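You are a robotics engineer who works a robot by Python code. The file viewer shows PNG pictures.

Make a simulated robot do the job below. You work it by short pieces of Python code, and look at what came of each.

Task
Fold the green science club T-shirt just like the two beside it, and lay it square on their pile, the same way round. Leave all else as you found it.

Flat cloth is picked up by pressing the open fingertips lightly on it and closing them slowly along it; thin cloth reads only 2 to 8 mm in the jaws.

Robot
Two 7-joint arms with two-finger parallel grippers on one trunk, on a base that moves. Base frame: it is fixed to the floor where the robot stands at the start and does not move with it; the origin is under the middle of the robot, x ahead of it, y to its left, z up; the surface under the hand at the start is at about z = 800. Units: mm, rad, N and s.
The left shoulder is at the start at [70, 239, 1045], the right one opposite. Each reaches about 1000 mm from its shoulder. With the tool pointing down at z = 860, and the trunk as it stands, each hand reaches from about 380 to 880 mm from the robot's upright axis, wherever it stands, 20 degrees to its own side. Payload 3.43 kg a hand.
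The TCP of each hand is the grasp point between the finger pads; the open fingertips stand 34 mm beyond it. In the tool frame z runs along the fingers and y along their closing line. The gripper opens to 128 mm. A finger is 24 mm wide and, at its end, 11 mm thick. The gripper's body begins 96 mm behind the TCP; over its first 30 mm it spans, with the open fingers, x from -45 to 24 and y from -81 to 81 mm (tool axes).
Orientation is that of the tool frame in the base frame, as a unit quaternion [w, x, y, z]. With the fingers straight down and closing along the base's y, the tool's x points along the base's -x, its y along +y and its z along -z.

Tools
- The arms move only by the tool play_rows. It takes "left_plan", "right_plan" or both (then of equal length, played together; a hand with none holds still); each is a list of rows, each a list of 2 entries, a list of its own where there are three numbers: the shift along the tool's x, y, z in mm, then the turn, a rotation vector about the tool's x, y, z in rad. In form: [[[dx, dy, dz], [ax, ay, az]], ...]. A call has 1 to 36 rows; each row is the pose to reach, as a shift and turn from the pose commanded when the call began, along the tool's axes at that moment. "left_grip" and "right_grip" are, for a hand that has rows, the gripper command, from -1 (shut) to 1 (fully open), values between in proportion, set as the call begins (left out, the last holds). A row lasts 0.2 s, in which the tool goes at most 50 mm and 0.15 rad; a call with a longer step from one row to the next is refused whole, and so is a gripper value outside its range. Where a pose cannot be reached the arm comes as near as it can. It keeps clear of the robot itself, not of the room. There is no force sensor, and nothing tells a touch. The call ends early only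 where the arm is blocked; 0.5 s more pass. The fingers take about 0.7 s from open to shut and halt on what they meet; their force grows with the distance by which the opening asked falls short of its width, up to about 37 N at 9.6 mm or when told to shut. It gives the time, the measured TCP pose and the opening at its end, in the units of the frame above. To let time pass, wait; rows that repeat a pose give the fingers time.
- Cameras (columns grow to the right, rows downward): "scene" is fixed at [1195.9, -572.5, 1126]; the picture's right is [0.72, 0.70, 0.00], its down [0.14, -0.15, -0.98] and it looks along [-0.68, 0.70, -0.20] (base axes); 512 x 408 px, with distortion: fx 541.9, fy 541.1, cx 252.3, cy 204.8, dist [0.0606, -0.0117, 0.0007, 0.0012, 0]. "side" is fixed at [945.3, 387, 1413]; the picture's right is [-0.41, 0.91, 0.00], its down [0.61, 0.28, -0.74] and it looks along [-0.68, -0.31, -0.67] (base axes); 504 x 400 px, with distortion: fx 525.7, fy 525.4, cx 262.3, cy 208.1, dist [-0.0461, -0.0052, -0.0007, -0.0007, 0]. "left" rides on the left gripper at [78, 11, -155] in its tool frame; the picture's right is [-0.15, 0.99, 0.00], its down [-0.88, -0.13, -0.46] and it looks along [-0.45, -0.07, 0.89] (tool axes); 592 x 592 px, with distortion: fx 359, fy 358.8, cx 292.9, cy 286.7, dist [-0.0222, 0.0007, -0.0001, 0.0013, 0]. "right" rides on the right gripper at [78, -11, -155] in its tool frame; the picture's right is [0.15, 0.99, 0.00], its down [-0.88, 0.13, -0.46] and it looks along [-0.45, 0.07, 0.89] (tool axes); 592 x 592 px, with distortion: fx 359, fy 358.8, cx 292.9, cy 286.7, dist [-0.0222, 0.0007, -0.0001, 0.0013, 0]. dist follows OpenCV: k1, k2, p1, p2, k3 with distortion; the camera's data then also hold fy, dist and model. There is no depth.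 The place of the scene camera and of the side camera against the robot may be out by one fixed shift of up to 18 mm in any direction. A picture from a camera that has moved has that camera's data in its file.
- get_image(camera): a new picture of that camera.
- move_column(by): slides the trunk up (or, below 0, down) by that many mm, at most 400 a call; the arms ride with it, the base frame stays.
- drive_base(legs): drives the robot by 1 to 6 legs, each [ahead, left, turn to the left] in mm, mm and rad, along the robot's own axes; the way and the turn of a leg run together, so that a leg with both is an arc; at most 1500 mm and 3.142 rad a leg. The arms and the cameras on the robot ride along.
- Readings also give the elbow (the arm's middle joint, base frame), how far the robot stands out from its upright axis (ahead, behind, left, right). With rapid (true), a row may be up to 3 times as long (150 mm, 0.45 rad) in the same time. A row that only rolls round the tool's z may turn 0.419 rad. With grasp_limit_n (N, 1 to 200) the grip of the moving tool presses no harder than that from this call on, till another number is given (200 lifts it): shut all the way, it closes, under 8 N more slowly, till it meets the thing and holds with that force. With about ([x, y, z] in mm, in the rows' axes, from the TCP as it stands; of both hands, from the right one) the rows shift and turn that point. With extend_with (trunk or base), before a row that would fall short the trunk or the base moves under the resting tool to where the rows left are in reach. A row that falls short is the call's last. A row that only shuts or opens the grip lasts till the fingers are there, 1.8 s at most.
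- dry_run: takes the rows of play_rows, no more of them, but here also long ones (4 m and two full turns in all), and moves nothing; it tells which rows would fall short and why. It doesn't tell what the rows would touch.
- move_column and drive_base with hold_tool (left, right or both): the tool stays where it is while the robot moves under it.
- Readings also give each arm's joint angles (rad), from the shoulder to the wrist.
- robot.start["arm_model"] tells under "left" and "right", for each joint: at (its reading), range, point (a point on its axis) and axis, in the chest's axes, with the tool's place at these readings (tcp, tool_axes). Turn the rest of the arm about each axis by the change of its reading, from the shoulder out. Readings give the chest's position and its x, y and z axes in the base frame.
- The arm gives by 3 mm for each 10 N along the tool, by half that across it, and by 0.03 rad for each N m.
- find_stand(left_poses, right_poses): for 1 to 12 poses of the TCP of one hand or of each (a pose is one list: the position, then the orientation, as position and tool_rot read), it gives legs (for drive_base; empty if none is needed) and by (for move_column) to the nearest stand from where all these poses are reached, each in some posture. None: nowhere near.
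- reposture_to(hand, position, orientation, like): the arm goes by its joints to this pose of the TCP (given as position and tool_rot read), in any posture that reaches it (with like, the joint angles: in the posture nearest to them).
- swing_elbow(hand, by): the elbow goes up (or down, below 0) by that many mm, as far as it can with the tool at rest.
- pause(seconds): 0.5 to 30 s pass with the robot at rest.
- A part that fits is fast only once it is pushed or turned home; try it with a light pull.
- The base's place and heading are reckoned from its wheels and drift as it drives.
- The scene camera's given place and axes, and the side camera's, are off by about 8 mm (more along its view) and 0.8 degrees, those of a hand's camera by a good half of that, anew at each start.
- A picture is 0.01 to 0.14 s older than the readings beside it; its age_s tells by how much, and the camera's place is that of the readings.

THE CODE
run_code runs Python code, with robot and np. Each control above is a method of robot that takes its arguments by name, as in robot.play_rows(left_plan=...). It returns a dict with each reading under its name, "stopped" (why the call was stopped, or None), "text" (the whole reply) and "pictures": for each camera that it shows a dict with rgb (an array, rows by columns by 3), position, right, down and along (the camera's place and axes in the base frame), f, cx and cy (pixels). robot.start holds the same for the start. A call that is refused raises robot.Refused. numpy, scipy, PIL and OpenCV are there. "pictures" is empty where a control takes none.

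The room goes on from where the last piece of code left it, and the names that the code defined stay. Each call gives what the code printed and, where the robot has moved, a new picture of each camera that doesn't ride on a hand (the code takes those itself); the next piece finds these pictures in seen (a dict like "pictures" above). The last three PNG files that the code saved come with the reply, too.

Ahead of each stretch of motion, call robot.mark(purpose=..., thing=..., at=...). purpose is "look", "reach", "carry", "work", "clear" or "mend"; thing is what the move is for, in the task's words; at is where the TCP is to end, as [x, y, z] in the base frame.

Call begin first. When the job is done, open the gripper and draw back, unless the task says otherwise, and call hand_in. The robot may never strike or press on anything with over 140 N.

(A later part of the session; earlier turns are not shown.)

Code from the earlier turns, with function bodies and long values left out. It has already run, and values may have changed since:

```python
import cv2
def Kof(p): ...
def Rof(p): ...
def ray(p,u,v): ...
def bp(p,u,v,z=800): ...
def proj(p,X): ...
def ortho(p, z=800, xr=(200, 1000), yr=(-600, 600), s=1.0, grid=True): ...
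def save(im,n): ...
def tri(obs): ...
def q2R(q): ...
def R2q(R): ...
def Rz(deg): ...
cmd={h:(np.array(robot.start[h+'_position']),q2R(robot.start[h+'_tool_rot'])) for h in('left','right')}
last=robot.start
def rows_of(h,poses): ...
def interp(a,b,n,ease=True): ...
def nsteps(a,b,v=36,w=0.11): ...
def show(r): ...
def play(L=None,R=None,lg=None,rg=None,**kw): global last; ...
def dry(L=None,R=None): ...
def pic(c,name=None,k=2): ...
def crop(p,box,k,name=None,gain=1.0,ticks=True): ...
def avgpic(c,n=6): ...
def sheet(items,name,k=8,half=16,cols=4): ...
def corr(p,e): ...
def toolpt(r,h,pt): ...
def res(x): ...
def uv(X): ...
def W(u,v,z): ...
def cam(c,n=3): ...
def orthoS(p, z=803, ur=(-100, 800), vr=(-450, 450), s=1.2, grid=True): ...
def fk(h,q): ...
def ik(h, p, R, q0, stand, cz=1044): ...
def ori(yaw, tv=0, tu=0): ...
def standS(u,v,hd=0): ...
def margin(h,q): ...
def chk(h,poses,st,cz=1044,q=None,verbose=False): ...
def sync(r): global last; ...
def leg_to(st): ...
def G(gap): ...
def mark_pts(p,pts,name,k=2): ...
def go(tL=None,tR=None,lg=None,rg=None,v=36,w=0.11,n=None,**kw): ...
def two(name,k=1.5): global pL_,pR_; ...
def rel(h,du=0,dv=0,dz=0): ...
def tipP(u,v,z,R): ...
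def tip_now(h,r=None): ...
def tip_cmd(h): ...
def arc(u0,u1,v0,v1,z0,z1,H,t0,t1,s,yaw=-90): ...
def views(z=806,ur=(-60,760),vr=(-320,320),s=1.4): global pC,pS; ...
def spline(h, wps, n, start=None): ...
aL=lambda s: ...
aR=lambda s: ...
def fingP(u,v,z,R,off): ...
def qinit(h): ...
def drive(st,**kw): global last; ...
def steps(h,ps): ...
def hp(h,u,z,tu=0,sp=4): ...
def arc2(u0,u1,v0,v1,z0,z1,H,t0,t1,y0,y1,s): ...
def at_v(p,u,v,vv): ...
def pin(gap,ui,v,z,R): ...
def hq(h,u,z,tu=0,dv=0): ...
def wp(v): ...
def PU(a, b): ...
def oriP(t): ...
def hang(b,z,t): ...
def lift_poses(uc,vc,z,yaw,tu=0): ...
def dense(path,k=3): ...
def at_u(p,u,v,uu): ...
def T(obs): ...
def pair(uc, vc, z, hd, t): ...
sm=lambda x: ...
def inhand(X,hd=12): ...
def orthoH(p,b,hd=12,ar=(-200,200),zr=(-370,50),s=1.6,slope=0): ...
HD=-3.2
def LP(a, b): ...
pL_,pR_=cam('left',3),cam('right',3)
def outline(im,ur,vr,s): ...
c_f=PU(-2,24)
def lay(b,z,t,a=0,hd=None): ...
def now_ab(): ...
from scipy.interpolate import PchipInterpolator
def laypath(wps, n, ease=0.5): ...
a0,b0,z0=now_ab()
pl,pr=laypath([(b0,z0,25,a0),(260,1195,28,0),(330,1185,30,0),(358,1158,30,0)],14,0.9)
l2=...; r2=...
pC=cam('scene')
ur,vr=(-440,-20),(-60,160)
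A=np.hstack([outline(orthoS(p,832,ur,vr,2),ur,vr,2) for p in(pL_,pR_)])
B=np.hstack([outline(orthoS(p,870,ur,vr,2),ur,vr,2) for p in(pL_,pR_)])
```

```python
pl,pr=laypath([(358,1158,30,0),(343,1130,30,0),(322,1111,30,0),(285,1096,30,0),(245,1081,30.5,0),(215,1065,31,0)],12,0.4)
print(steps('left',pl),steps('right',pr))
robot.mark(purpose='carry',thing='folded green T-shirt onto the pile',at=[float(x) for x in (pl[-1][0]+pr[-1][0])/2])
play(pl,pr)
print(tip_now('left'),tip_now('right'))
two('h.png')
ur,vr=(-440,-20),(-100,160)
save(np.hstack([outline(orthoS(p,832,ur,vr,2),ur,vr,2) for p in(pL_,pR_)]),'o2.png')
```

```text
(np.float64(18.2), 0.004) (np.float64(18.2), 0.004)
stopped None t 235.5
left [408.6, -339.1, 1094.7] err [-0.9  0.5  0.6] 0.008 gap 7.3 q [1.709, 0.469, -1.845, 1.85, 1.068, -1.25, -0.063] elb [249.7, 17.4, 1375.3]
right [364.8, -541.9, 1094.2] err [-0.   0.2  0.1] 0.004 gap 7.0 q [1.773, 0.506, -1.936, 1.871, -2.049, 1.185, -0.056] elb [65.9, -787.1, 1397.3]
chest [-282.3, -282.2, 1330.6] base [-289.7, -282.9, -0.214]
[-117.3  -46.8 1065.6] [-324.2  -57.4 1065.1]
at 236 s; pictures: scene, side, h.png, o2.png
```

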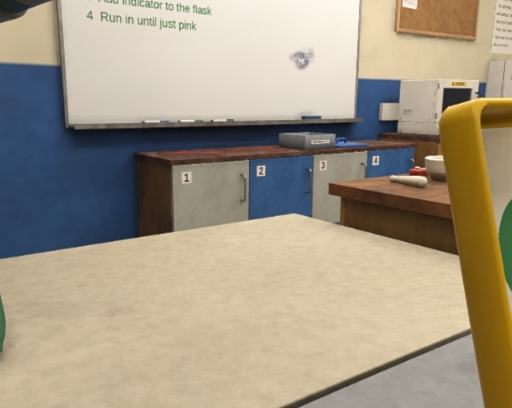

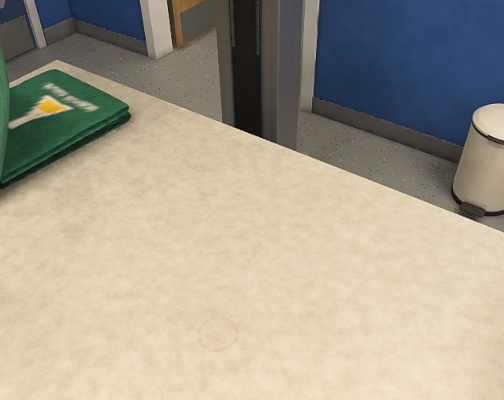

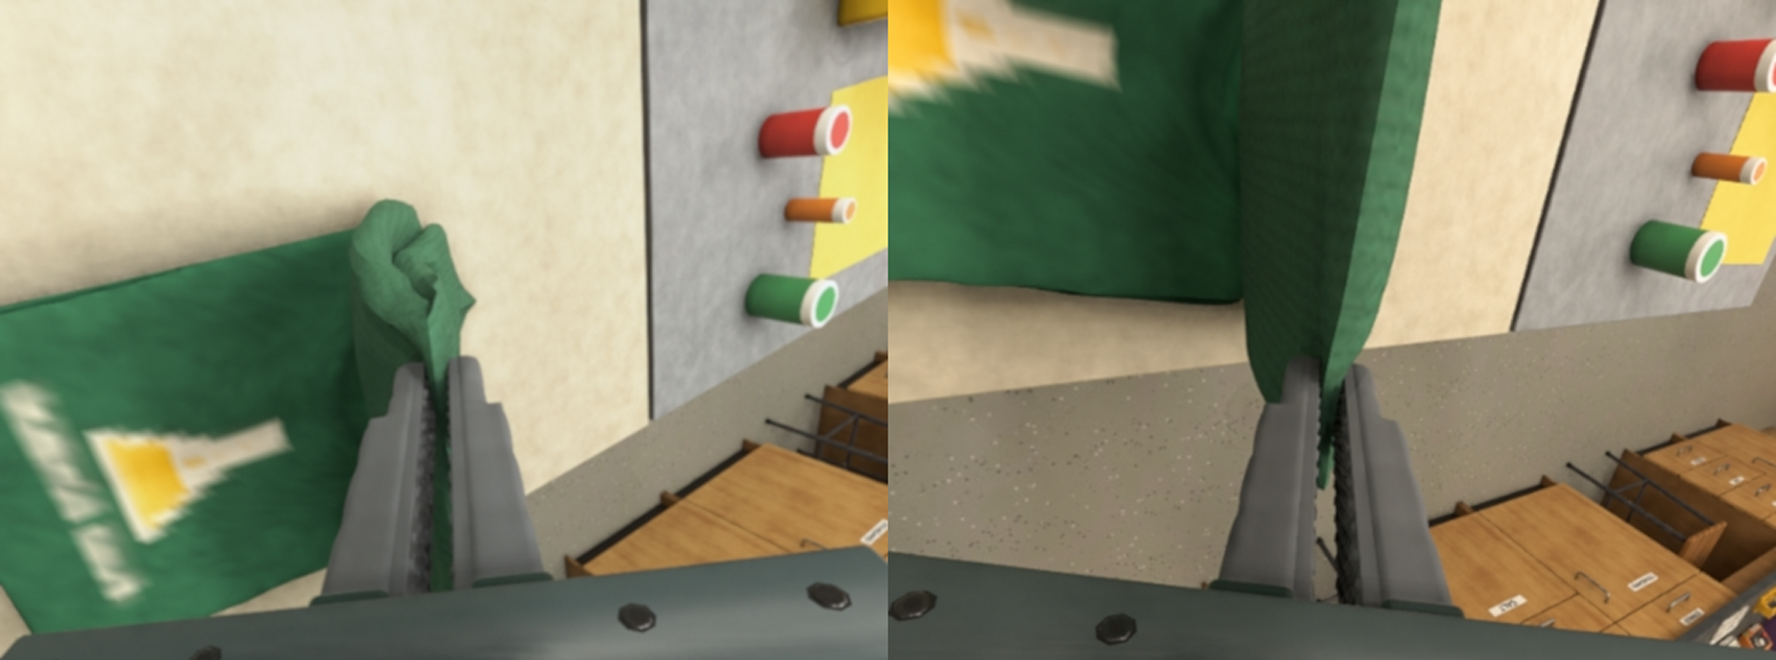

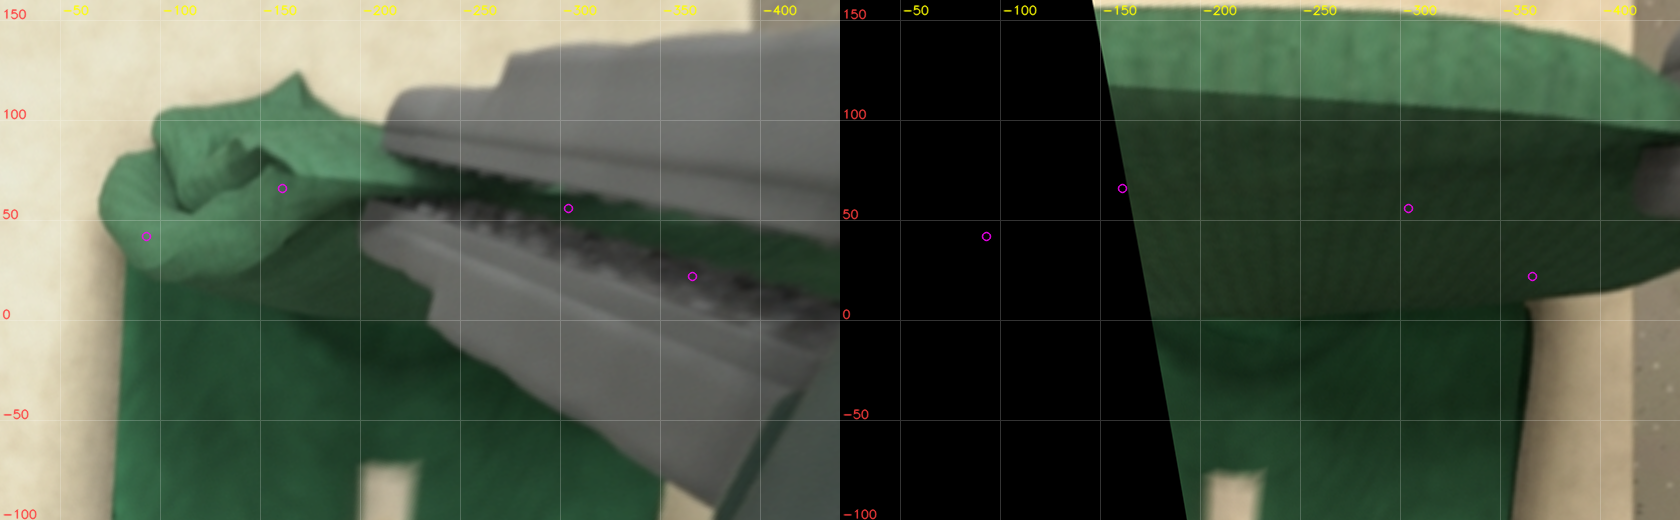

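```python
pl,pr=laypath([(215,1065,31,0),(185,1047,31,0),(138,1012,32,0),(92,967,33,0),(50,920,34,0),(30,895,34.5,0)],14,0.4)
print(steps('left',pl),steps('right',pr))
robot.mark(purpose='carry',thing='folded green T-shirt onto the pile',at=[float(x) for x in (pl[-1][0]+pr[-1][0])/2])
play(pl,pr)
print(tip_now('left'),tip_now('right'))
two('h.png')
ur,vr=(-440,-20),(-340,140)
save(np.hstack([outline(orthoS(p,850,ur,vr,1.8),ur,vr,1.8) for p in(pL_,pR_)]),'o2.png')
pS=cam('side'); save(cv2.resize(pS['rgb'][:220,:220],None,fx=4,fy=4,interpolation=cv2.INTER_CUBIC),'s.png')
```

```text
(np.float64(22.4), 0.008) (np.float64(22.4), 0.008)
stopped None t 239.7
left [227.1, -298.0, 922.5] err [-0.1  1.4 -0.5] 0.008 gap 7.3 q [1.363, 0.447, -2.061, 2.257, 0.469, -1.515, 0.468] elb [243.9, 13.1, 1234.4]
right [180.5, -500.9, 924.4] err [-2.   1.   1.4] 0.004 gap 7.0 q [1.407, 0.492, -2.114, 2.286, -2.677, 1.48, 0.487] elb [66.7, -783.6, 1250.1]
chest [-281.6, -282.4, 1332.1] base [-289.7, -282.9, -0.214]
[-106.  -230.7  894.5] [-313.5 -244.2  896.4]
at 241 s; pictures: scene, side, h.png, o2.png, s.png
```

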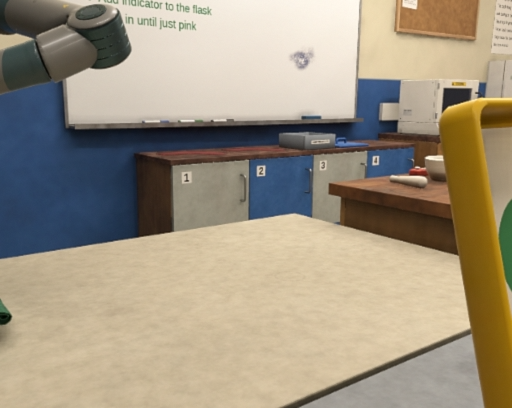

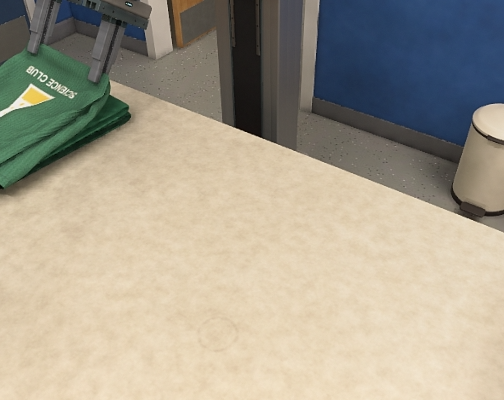

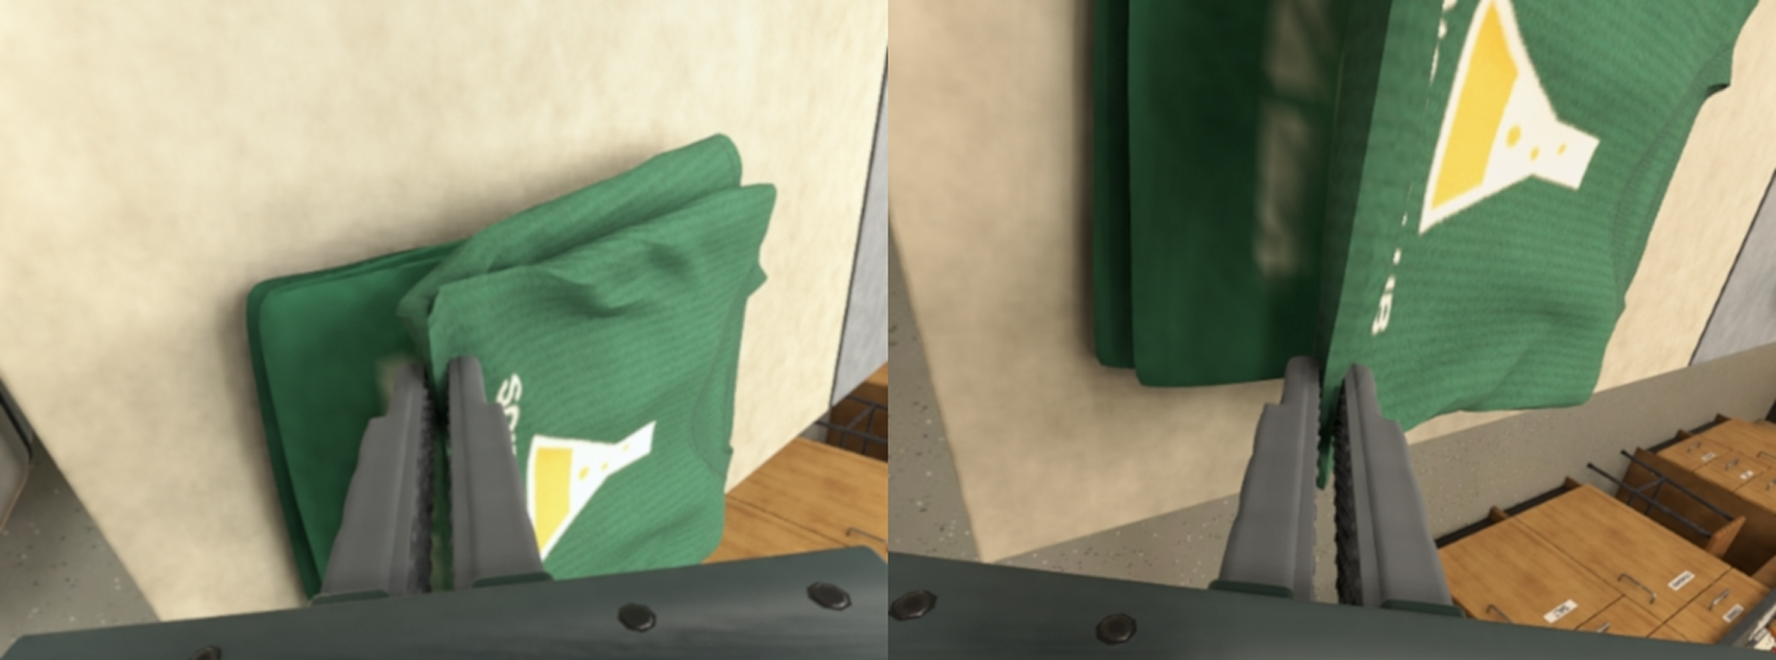

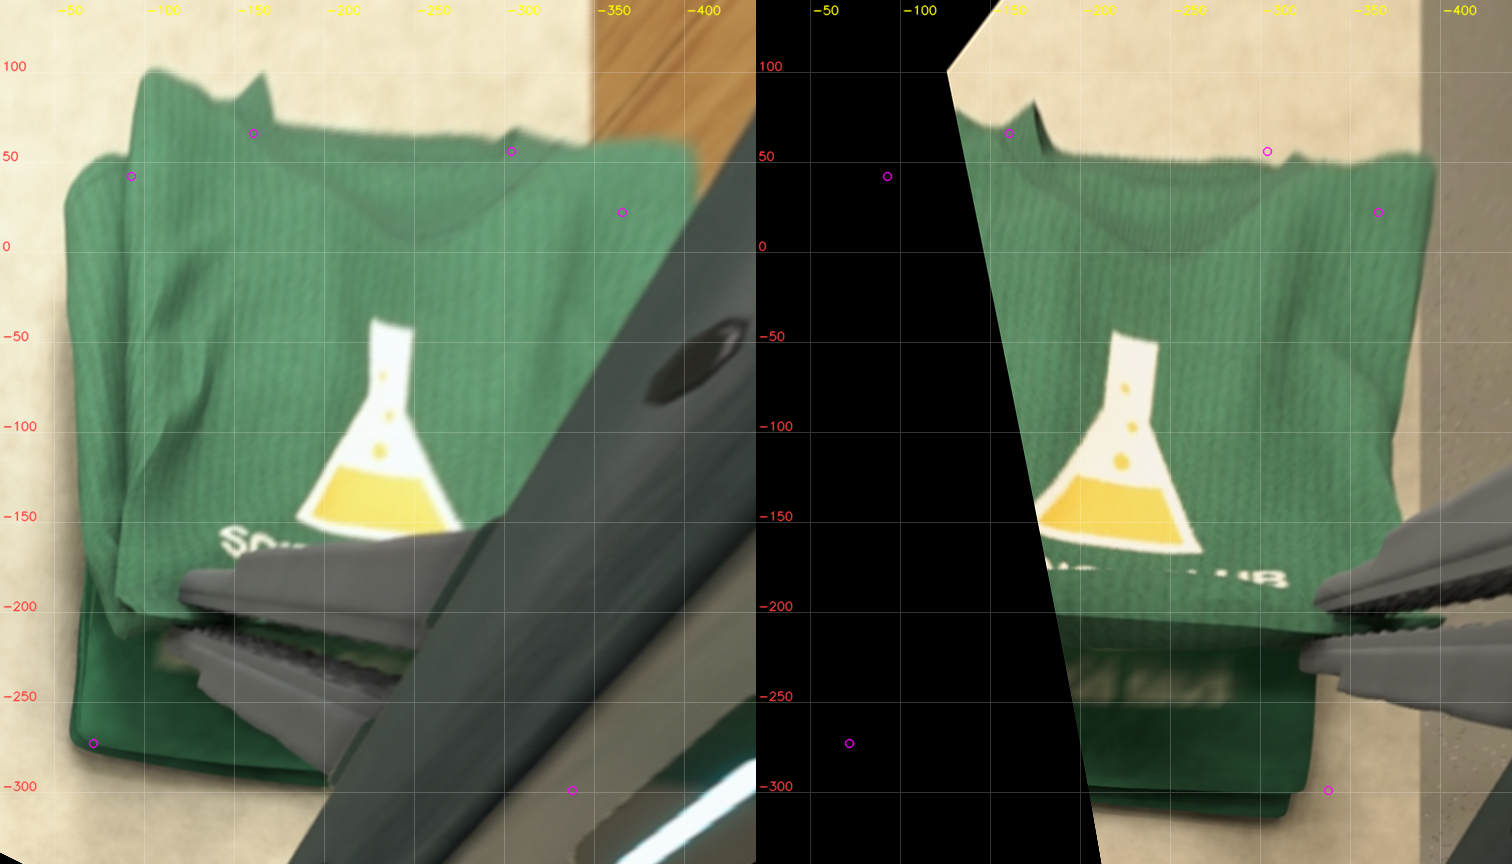

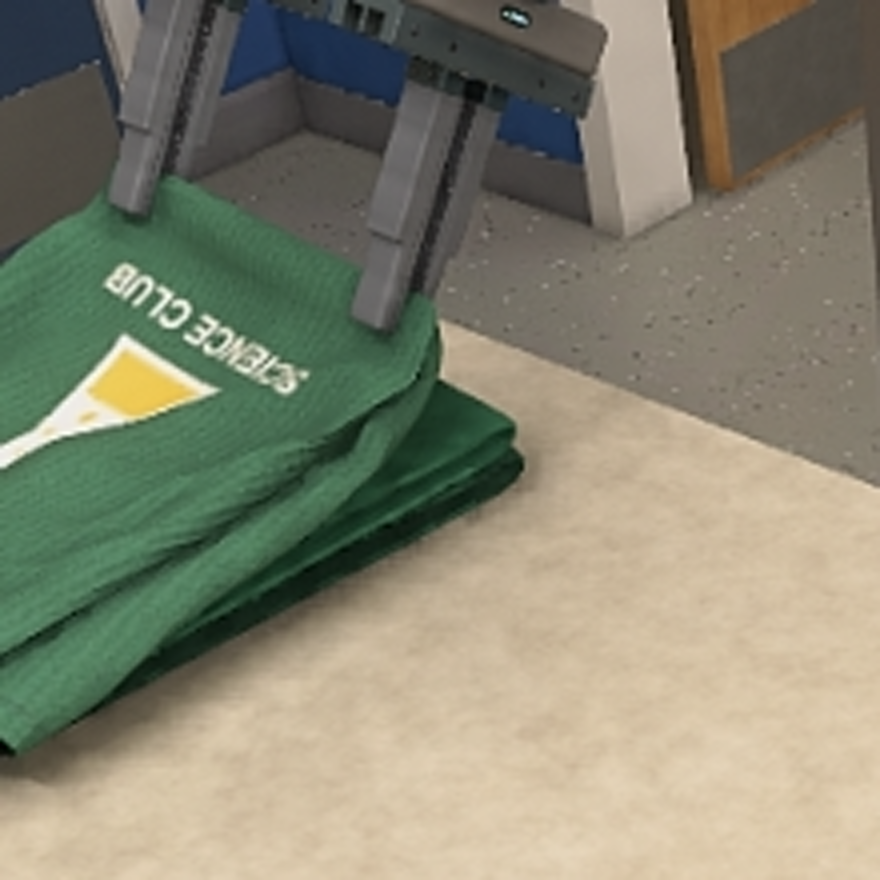

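```python
n=7; s=np.arange(1,n+1)/n; s=0.5*s+0.5*(0.5-0.5*np.cos(np.pi*s))
ps=[lay(30-30*min(1,x*1.15),895-43*sm((x-0.25)/0.75),34.5+0.5*x,2*x,HD-3.5*min(1,x*1.6)) for x in s]
pl=[p[0] for p in ps]; pr=[p[1] for p in ps]
print(steps('left',pl),steps('right',pr)); d=dry(pl,pr)
if 'every row' in d['text']:
    robot.mark(purpose='carry',thing='folded green T-shirt onto the pile',at=[float(x) for x in (pl[-1][0]+pr[-1][0])/2])
    play(pl,pr)
    print(tip_now('left'),tip_now('right'))
    two('h.png')
    ur,vr=(-440,-20),(-340,140)
    save(np.hstack([outline(orthoS(p,855,ur,vr,1.8),ur,vr,1.8) for p in(pL_,pR_)]),'o2.png')
    pS=cam('side'); save(cv2.resize(pS['rgb'][:220,:220],None,fx=4,fy=4,interpolation=cv2.INTER_CUBIC),'s.png')
```

```text
(np.float64(15.3), 0.018) (np.float64(16.0), 0.018)
every row is in reach
stopped None t 242.7
left [204.6, -291.0, 880.6] err [0.1 0.3 0.7] 0.007 gap 7.5 q [1.286, 0.445, -2.14, 2.244, 0.326, -1.494, 0.475] elb [233.3, 14.6, 1203.5]
right [146.7, -492.2, 881.9] err [-0.8 -1.5  2. ] 0.009 gap 7.3 q [1.285, 0.438, -2.162, 2.278, -2.791, 1.59, 0.607] elb [65.0, -766.3, 1199.9]
chest [-283.9, -282.0, 1330.7] base [-289.7, -282.9, -0.214]
[-103.8 -253.8  852.9] [-311.4 -278.6  854.2]
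at 243 s; pictures: scene, side, h.png, o2.png, s.png
```

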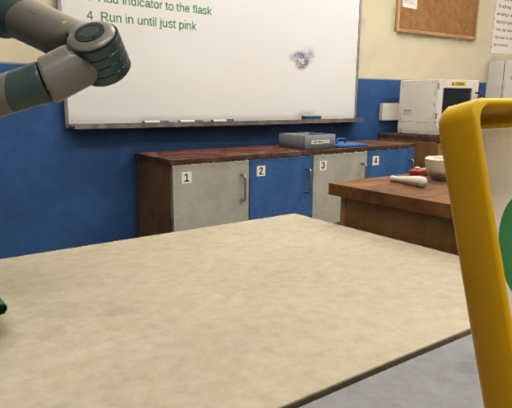

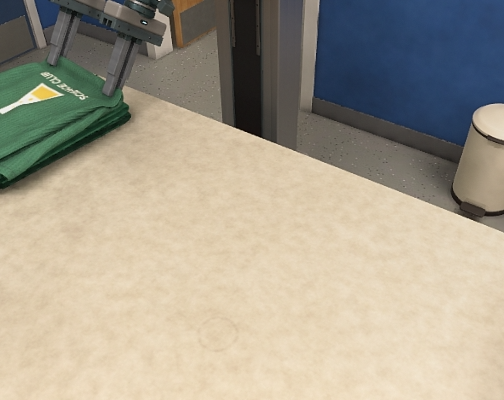

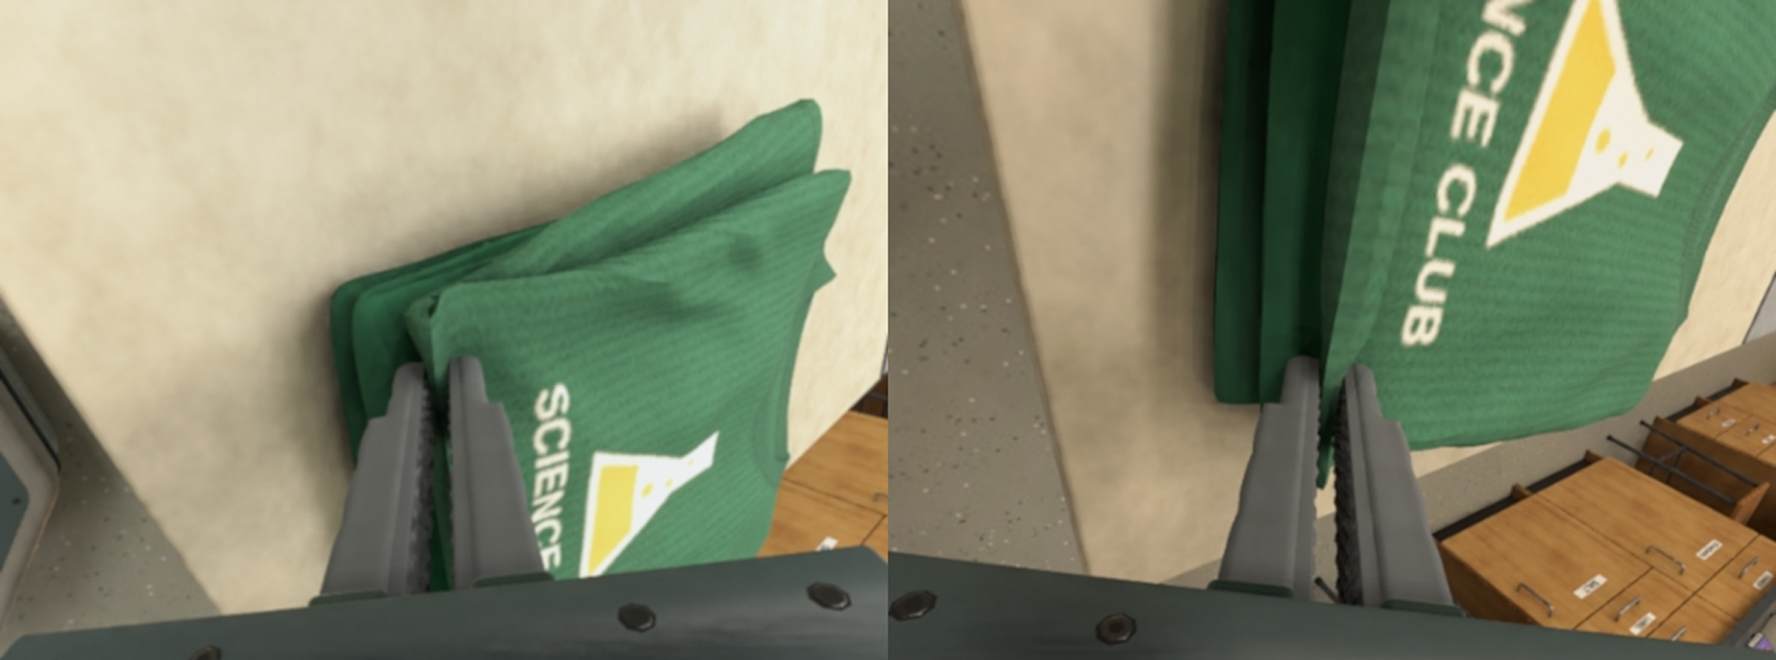

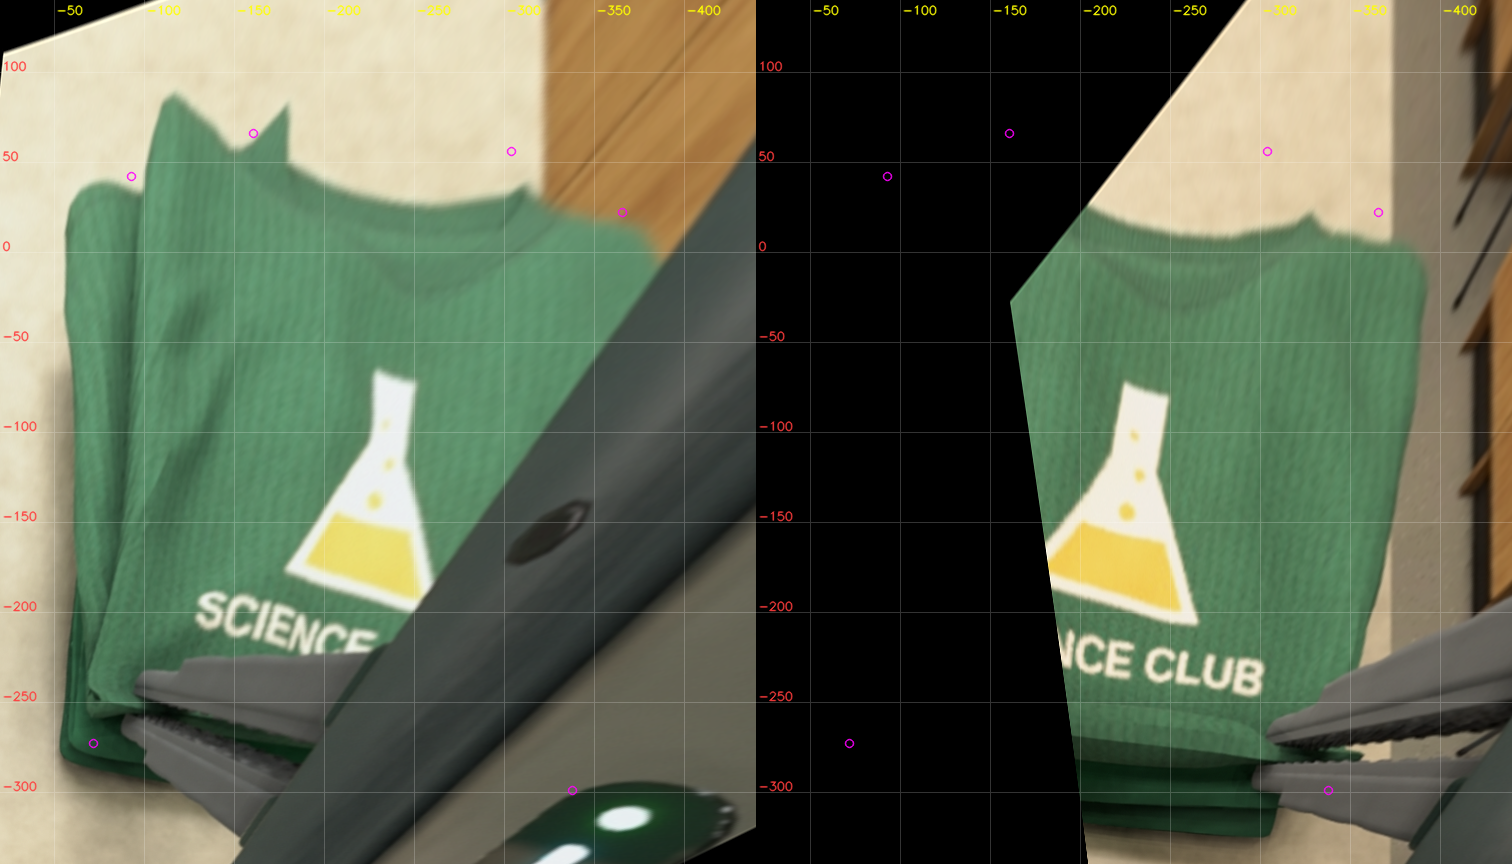

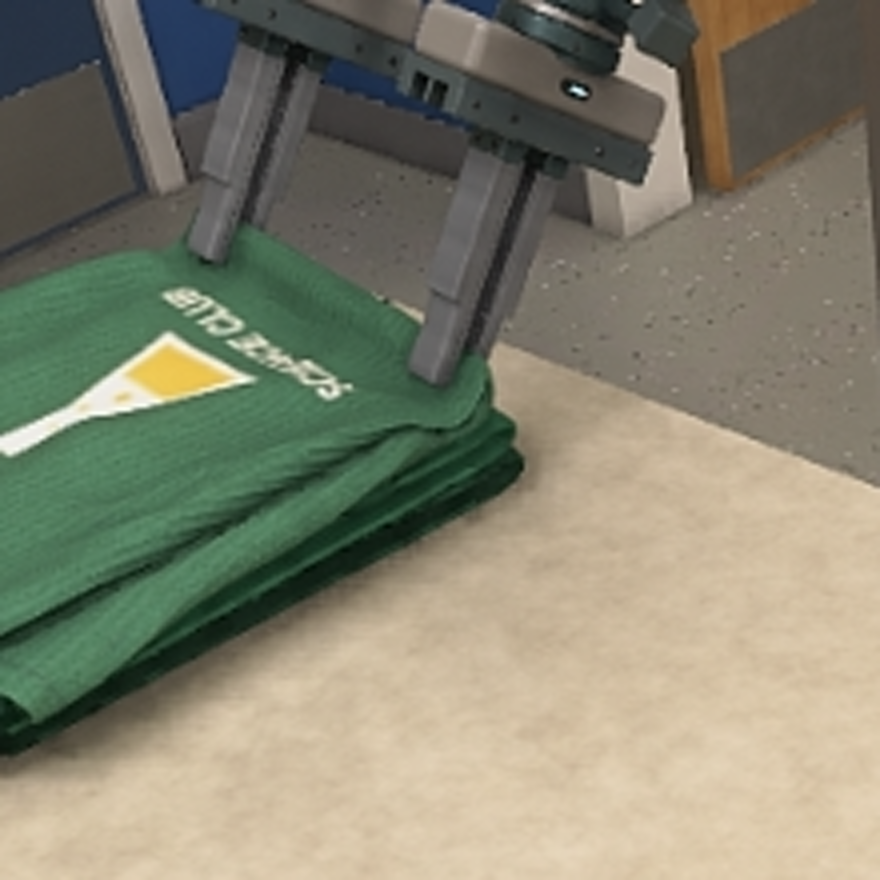

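```python
H2=HD-3.5
p1=lay(-8,853,35,2,H2)
ps=[lay(-18,853,34,2,H2),lay(-32,855,32,2,H2),lay(-44,862,29,2,H2),lay(-48,885,25,2,H2)]
pl=[p[0] for p in ps]; pr=[p[1] for p in ps]
e=lay(150,1050,4,0,-4.7); m1=lay(-35,930,20,2,H2); m2=lay(50,1010,11,1,-5.7)
tp=lambda P: tuple(np.r_[uv(P[0]+P[1].apply([0,0,34])),(P[0]+P[1].apply([0,0,34]))[2]])+(P[1],)
pl+=spline('left',[tp(m1[0]),tp(m2[0]),tp(e[0])],9,start=pl[-1]); pr+=spline('right',[tp(m1[1]),tp(m2[1]),tp(e[1])],9,start=pr[-1])
print(steps('left',[p1[0]]+pl),steps('right',[p1[1]]+pr)); d=dry([p1[0]]+pl,[p1[1]]+pr)
if 'every row' in d['text'] and max(steps('left',[p1[0]]+pl)[0],steps('right',[p1[1]]+pr)[0])<50:
    robot.mark(purpose='clear',thing='folded green T-shirt',at=[float(x) for x in (e[0][0]+e[1][0])/2])
    play([p1[0]],[p1[1]],G(30),G(30))
    play(pl,pr)
    two('h.png')
    ur,vr=(-440,-20),(-340,140)
    save(np.hstack([outline(orthoS(p,855,ur,vr,1.8),ur,vr,1.8) for p in(pL_,pR_)]),'o2.png')
    pS=cam('side'); save(cv2.resize(pS['rgb'][:220,:220],None,fx=4,fy=4,interpolation=cv2.INTER_CUBIC),'s.png')
```

```text
(np.float64(39.4), 0.07) (np.float64(40.4), 0.07)
every row is in reach
stopped None t 243.6
left [195.8, -290.0, 880.3] err [-0.9 -0.4 -0.6] 0.007 gap 29.7 q [1.278, 0.443, -2.142, 2.264, 0.316, -1.517, 0.482] elb [233.2, 13.6, 1199.8]
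right [139.0, -489.2, 880.2] err [-0.7 -0.2 -0.7] 0.008 gap 30.2 q [1.274, 0.435, -2.164, 2.295, -2.8, 1.613, 0.618] elb [63.7, -763.0, 1199.3]
chest [-283.6, -282.2, 1330.5] base [-289.7, -282.9, -0.214]
stopped None t 247.5
left [362.3, -329.7, 1083.0] err [-1.2 -0.3 -0.9] 0.006 gap 29.7 q [1.679, 0.429, -1.766, 1.641, 1.59, -1.384, -0.403] elb [254.0, 0.0, 1370.6]
right [314.7, -531.1, 1083.3] err [ 1.2 -0.4 -0.6] 0.006 gap 30.2 q [1.689, 0.483, -1.778, 1.684, -1.557, 1.386, -0.344] elb [74.9, -781.8, 1373.6]
chest [-282.3, -282.6, 1335.3] base [-289.7, -282.9, -0.214]
at 248 s; pictures: scene, side, h.png, o2.png, s.png
```

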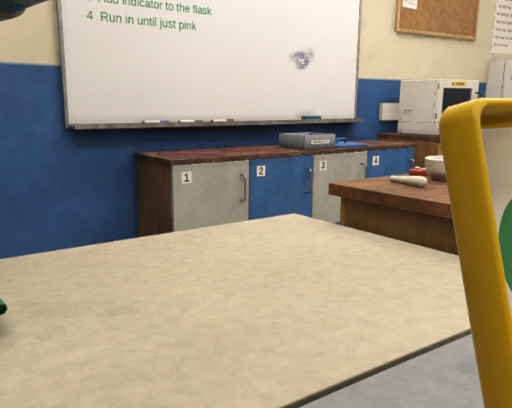

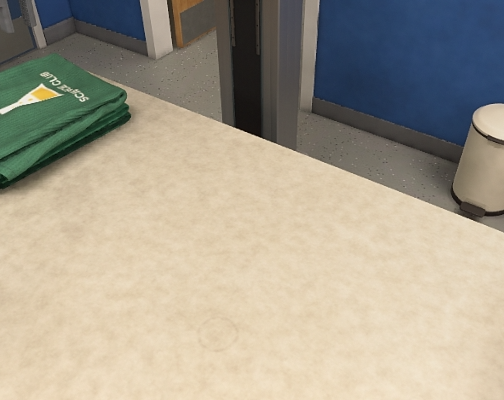

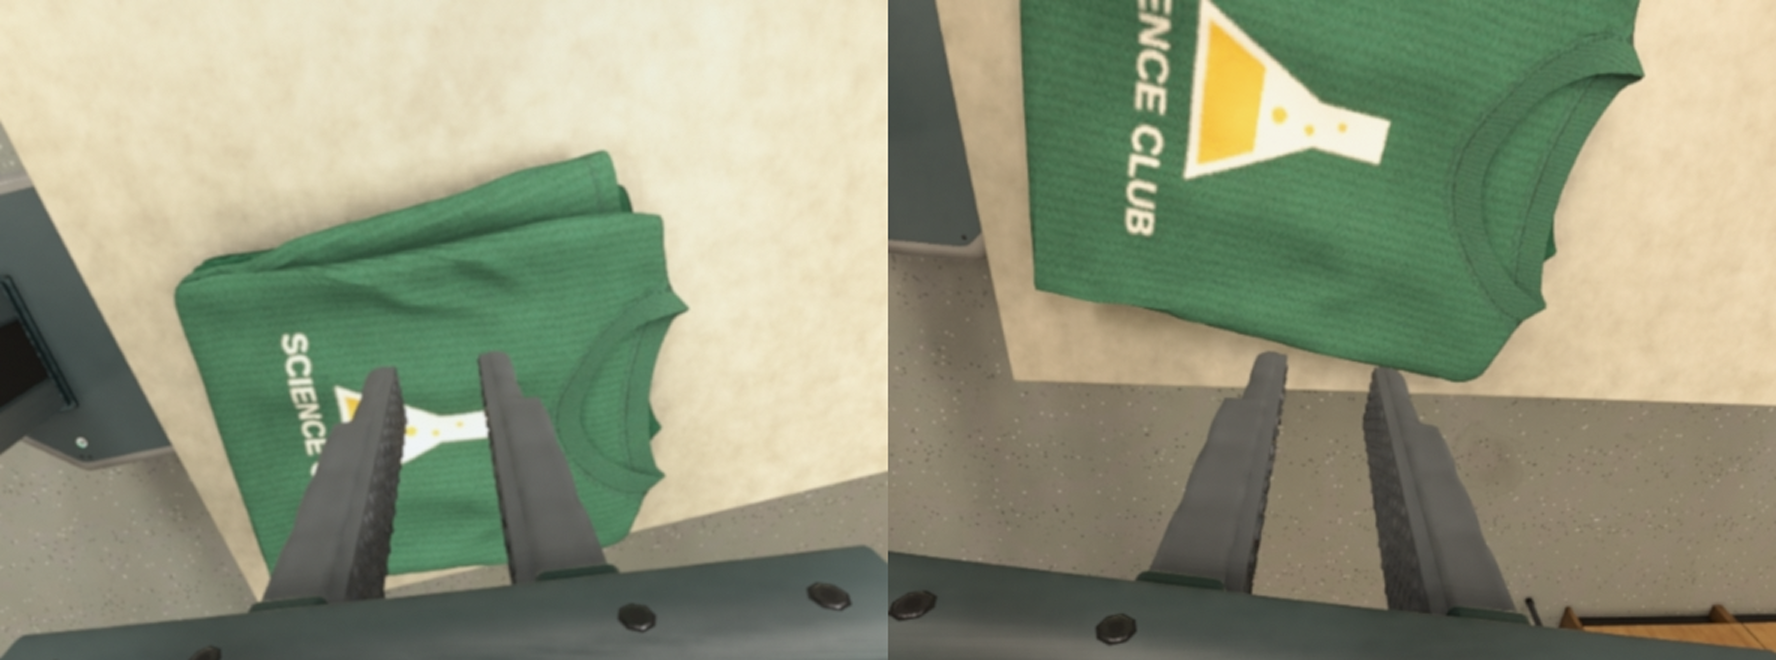

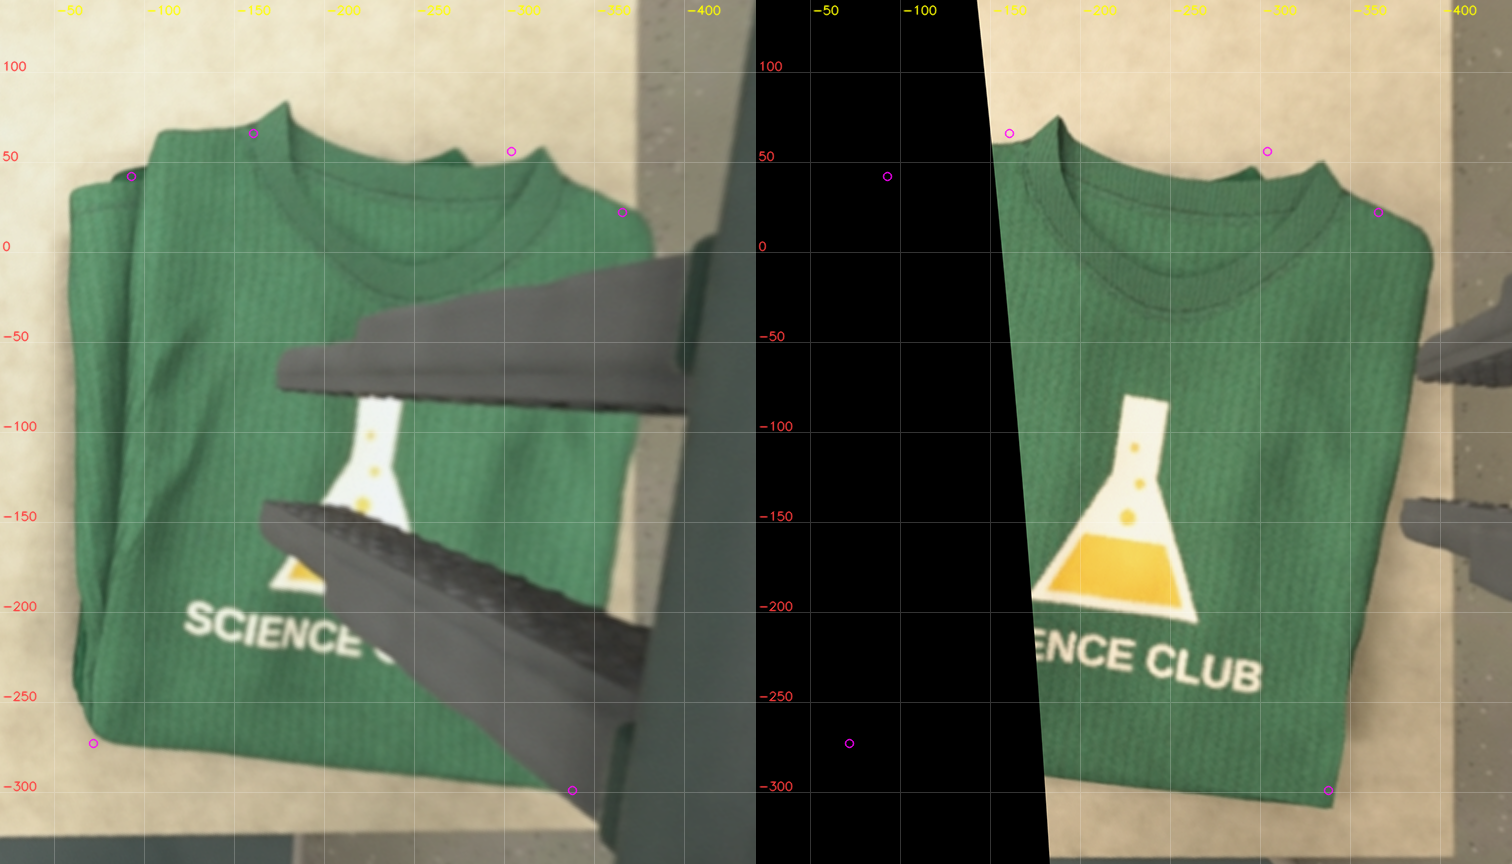

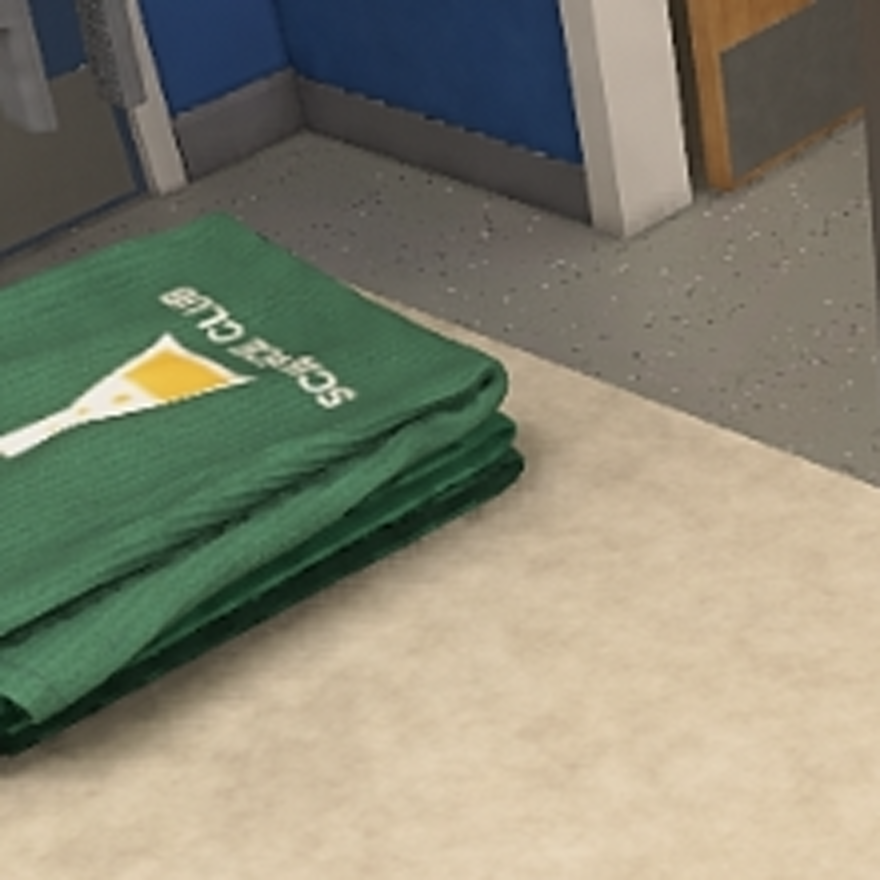

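```python
pL1,pR1=cam('left',3),cam('right',3)
b=last['robot x, y, heading']; S2=(b[0]+85*np.cos(b[2]),b[1]+85*np.sin(b[2]),b[2]); print(uv(np.array([S2[0],S2[1],0])))
for P in (tipP(-45,-30,826,oriP(0)),tipP(-138,48,846,oriP(-8)),tipP(-110,40,875,oriP(-8))):
    print(chk('left',[P],S2,1335),chk('left',[P],tuple(b),1335))
robot.mark(purpose='reach',thing='collar end of the green T-shirt on the pile',at=[float(x) for x in cmd['left'][0]+[85*np.cos(b[2]),85*np.sin(b[2]),0]])
drive(S2)
pL2,pR2=cam('left',3),cam('right',3)
save(cv2.resize(np.hstack([pL1['rgb'][60:260,300:500],pL2['rgb'][60:260,220:420]]),None,fx=4,fy=4,interpolation=cv2.INTER_CUBIC),'h.png')
print(tip_now('left'),tip_now('right'))
```

```text
[-177.294 -677.637]
[(0, 0.67, 3)] [(0, 0.72, 2)]
[(0, 0.46, 2)] [(46, 0.14, 4)]
[(0, 0.58, 2)] [(29, 0.14, 4)]
stopped None t 249.6
left [443.8, -347.2, 1082.6] err [-0.6 -0.1 -0.5] 0.008 gap 29.7 q [1.679, 0.429, -1.766, 1.639, 1.59, -1.384, -0.405] elb [338.9, -17.5, 1370.8]
right [396.9, -547.8, 1085.2] err [ 0.6 -0.2 -0.3] 0.006 gap 30.2 q [1.689, 0.483, -1.778, 1.681, -1.557, 1.386, -0.346] elb [158.6, -798.3, 1374.6]
chest [-200.5, -299.5, 1334.5] base [-207.5, -300.3, -0.212]
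[-118.7  -25.9 1048.7] [-324.3  -39.9 1051.3]
at 250 s; pictures: scene, side, h.png
```

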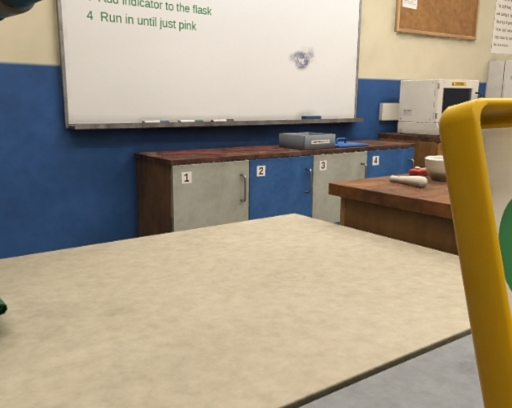

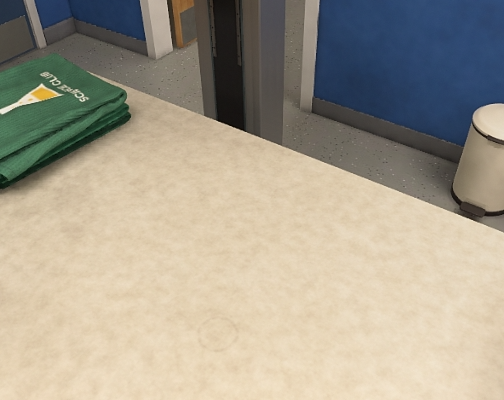

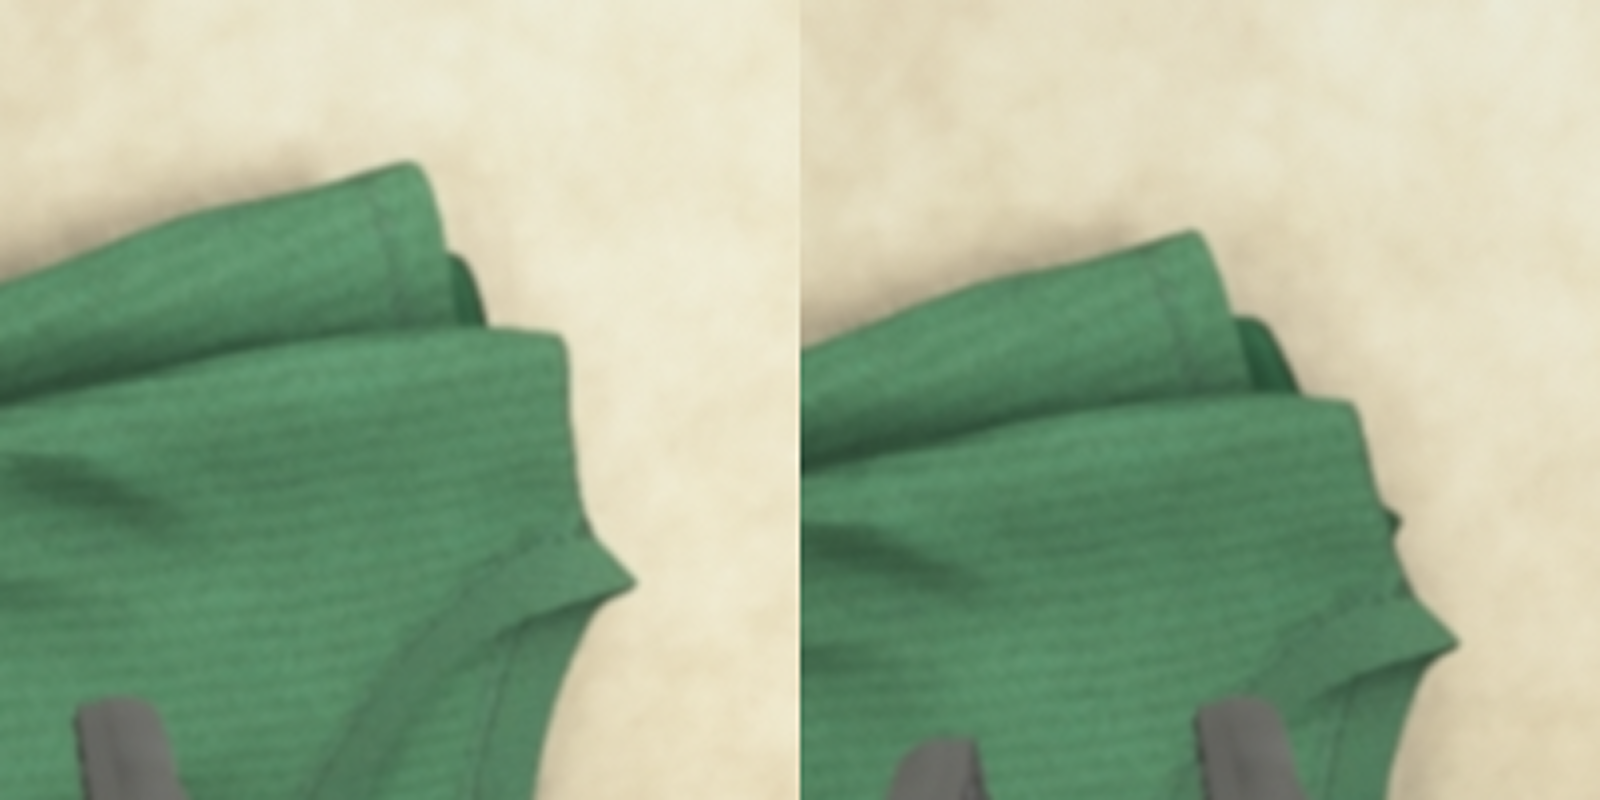

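```python
for nm,a,b in(('hem',(413,163),(1196,231)),('pile',(460,256),(1260,320)),('shoulder',(563,337),(1352,403)),('collar',(636,582),(1459,644))):
    print(nm,T([(pL1,300+(a[0]-1.5)/4,60+(a[1]-1.5)/4),(pL2,220+(b[0]-800-1.5)/4,60+(b[1]-1.5)/4)]))
# dense heights by plane sweep between the two left views
def sweep(pa,pb,ur,vr,zs,s=1.0,win=21):
    best=None
    cs=[]
    for z in zs:
        A=cv2.cvtColor(orthoS(pa,z,ur,vr,s,grid=False),cv2.COLOR_RGB2GRAY).astype(np.float32); B=cv2.cvtColor(orthoS(pb,z,ur,vr,s,grid=False),cv2.COLOR_RGB2GRAY).astype(np.float32)
        f=lambda X: cv2.GaussianBlur(X,(0,0),win/4)
        A=A-f(A); B=B-f(B)
        cs.append(f(A*B)/np.sqrt(f(A*A)*f(B*B)+1e-3))
    cs=np.array(cs); return np.array(zs)[cs.argmax(0)],cs.max(0)
Z,C=sweep(pL1,pL2,(-200,-40),(-120,100),np.arange(800,890,2))
for v in range(80,-121,-20):
    print(v,' '.join('%4d(%.1f)'%(Z[min(100-v,219),-40-u],C[min(100-v,219),-40-u]) for u in range(-60,-181,-15)))
pS=cam('side',5); pC=cam('scene',5)
save(np.hstack([cv2.resize(pS['rgb'][130:210,0:80],None,fx=9,fy=9,interpolation=cv2.INTER_CUBIC),cv2.resize(pC['rgb'][270:350,0:60],None,fx=9,fy=9,interpolation=cv2.INTER_CUBIC)]),'s.png')
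```

```text
hem (array([-58.5,  34.1, 851.6]), [array([-0.1, -1.1]), array([0.1, 1.1])])
pile (array([-83.6,  47.4, 841.7]), [array([-0.1, -1. ]), array([0.1, 1.1])])
shoulder (array([-105.8,   62.7,  865.2]), [array([-0.1, -1. ]), array([0.1, 1. ])])
collar (array([-178.6,   84.7,  853.2]), [array([-0.1, -0.4]), array([0. , 0.4])])
80  806(0.6)  810(0.6)  820(0.6)  860(0.8)  858(0.9)  846(0.6)  846(0.9)  846(1.0)  852(0.8)
60  888(0.2)  838(0.8)  836(1.0)  834(1.0)  858(0.9)  850(0.7)  846(0.9)  850(0.8)  858(0.8)
40  852(0.8)  852(0.6)  840(0.8)  800(0.8)  800(0.6)  884(0.3)  876(0.5)  884(0.8)  870(0.8)
20  866(0.6)  858(0.7)  856(0.7)  802(0.9)  800(0.7)  820(0.5)  800(0.4)  814(0.5)  862(0.3)
0  846(0.6)  886(0.6)  820(0.7)  800(0.8)  802(0.5)  800(0.4)  800(0.4)  888(0.3)  800(0.4)
-20  888(0.7)  880(0.7)  860(0.6)  834(0.7)  830(0.5)  824(0.4)  808(0.6)  824(0.7)  812(0.6)
-40  888(0.9)  886(0.8)  810(0.8)  802(0.8)  862(0.7)  844(0.6)  818(0.5)  818(0.6)  800(0.4)
-60  888(0.9)  888(0.8)  878(0.8)  852(0.9)  850(0.9)  842(0.5)  824(0.6)  810(0.6)  800(0.2)
-80  888(0.7)  888(0.7)  808(0.8)  856(0.8)  826(0.7)  842(0.7)  824(0.8)  802(0.6)  880(0.4)
-100  888(0.6)  888(0.8)  802(0.8)  848(0.7)  860(0.7)  846(0.9)  818(0.8)  808(0.7)  800(0.6)
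-120  888(0.7)  866(0.8)  816(0.8)  800(0.8)  856(0.9)  836(0.9)  818(0.8)  808(0.6)  800(0.7)
at 250 s; pictures: s.png
```

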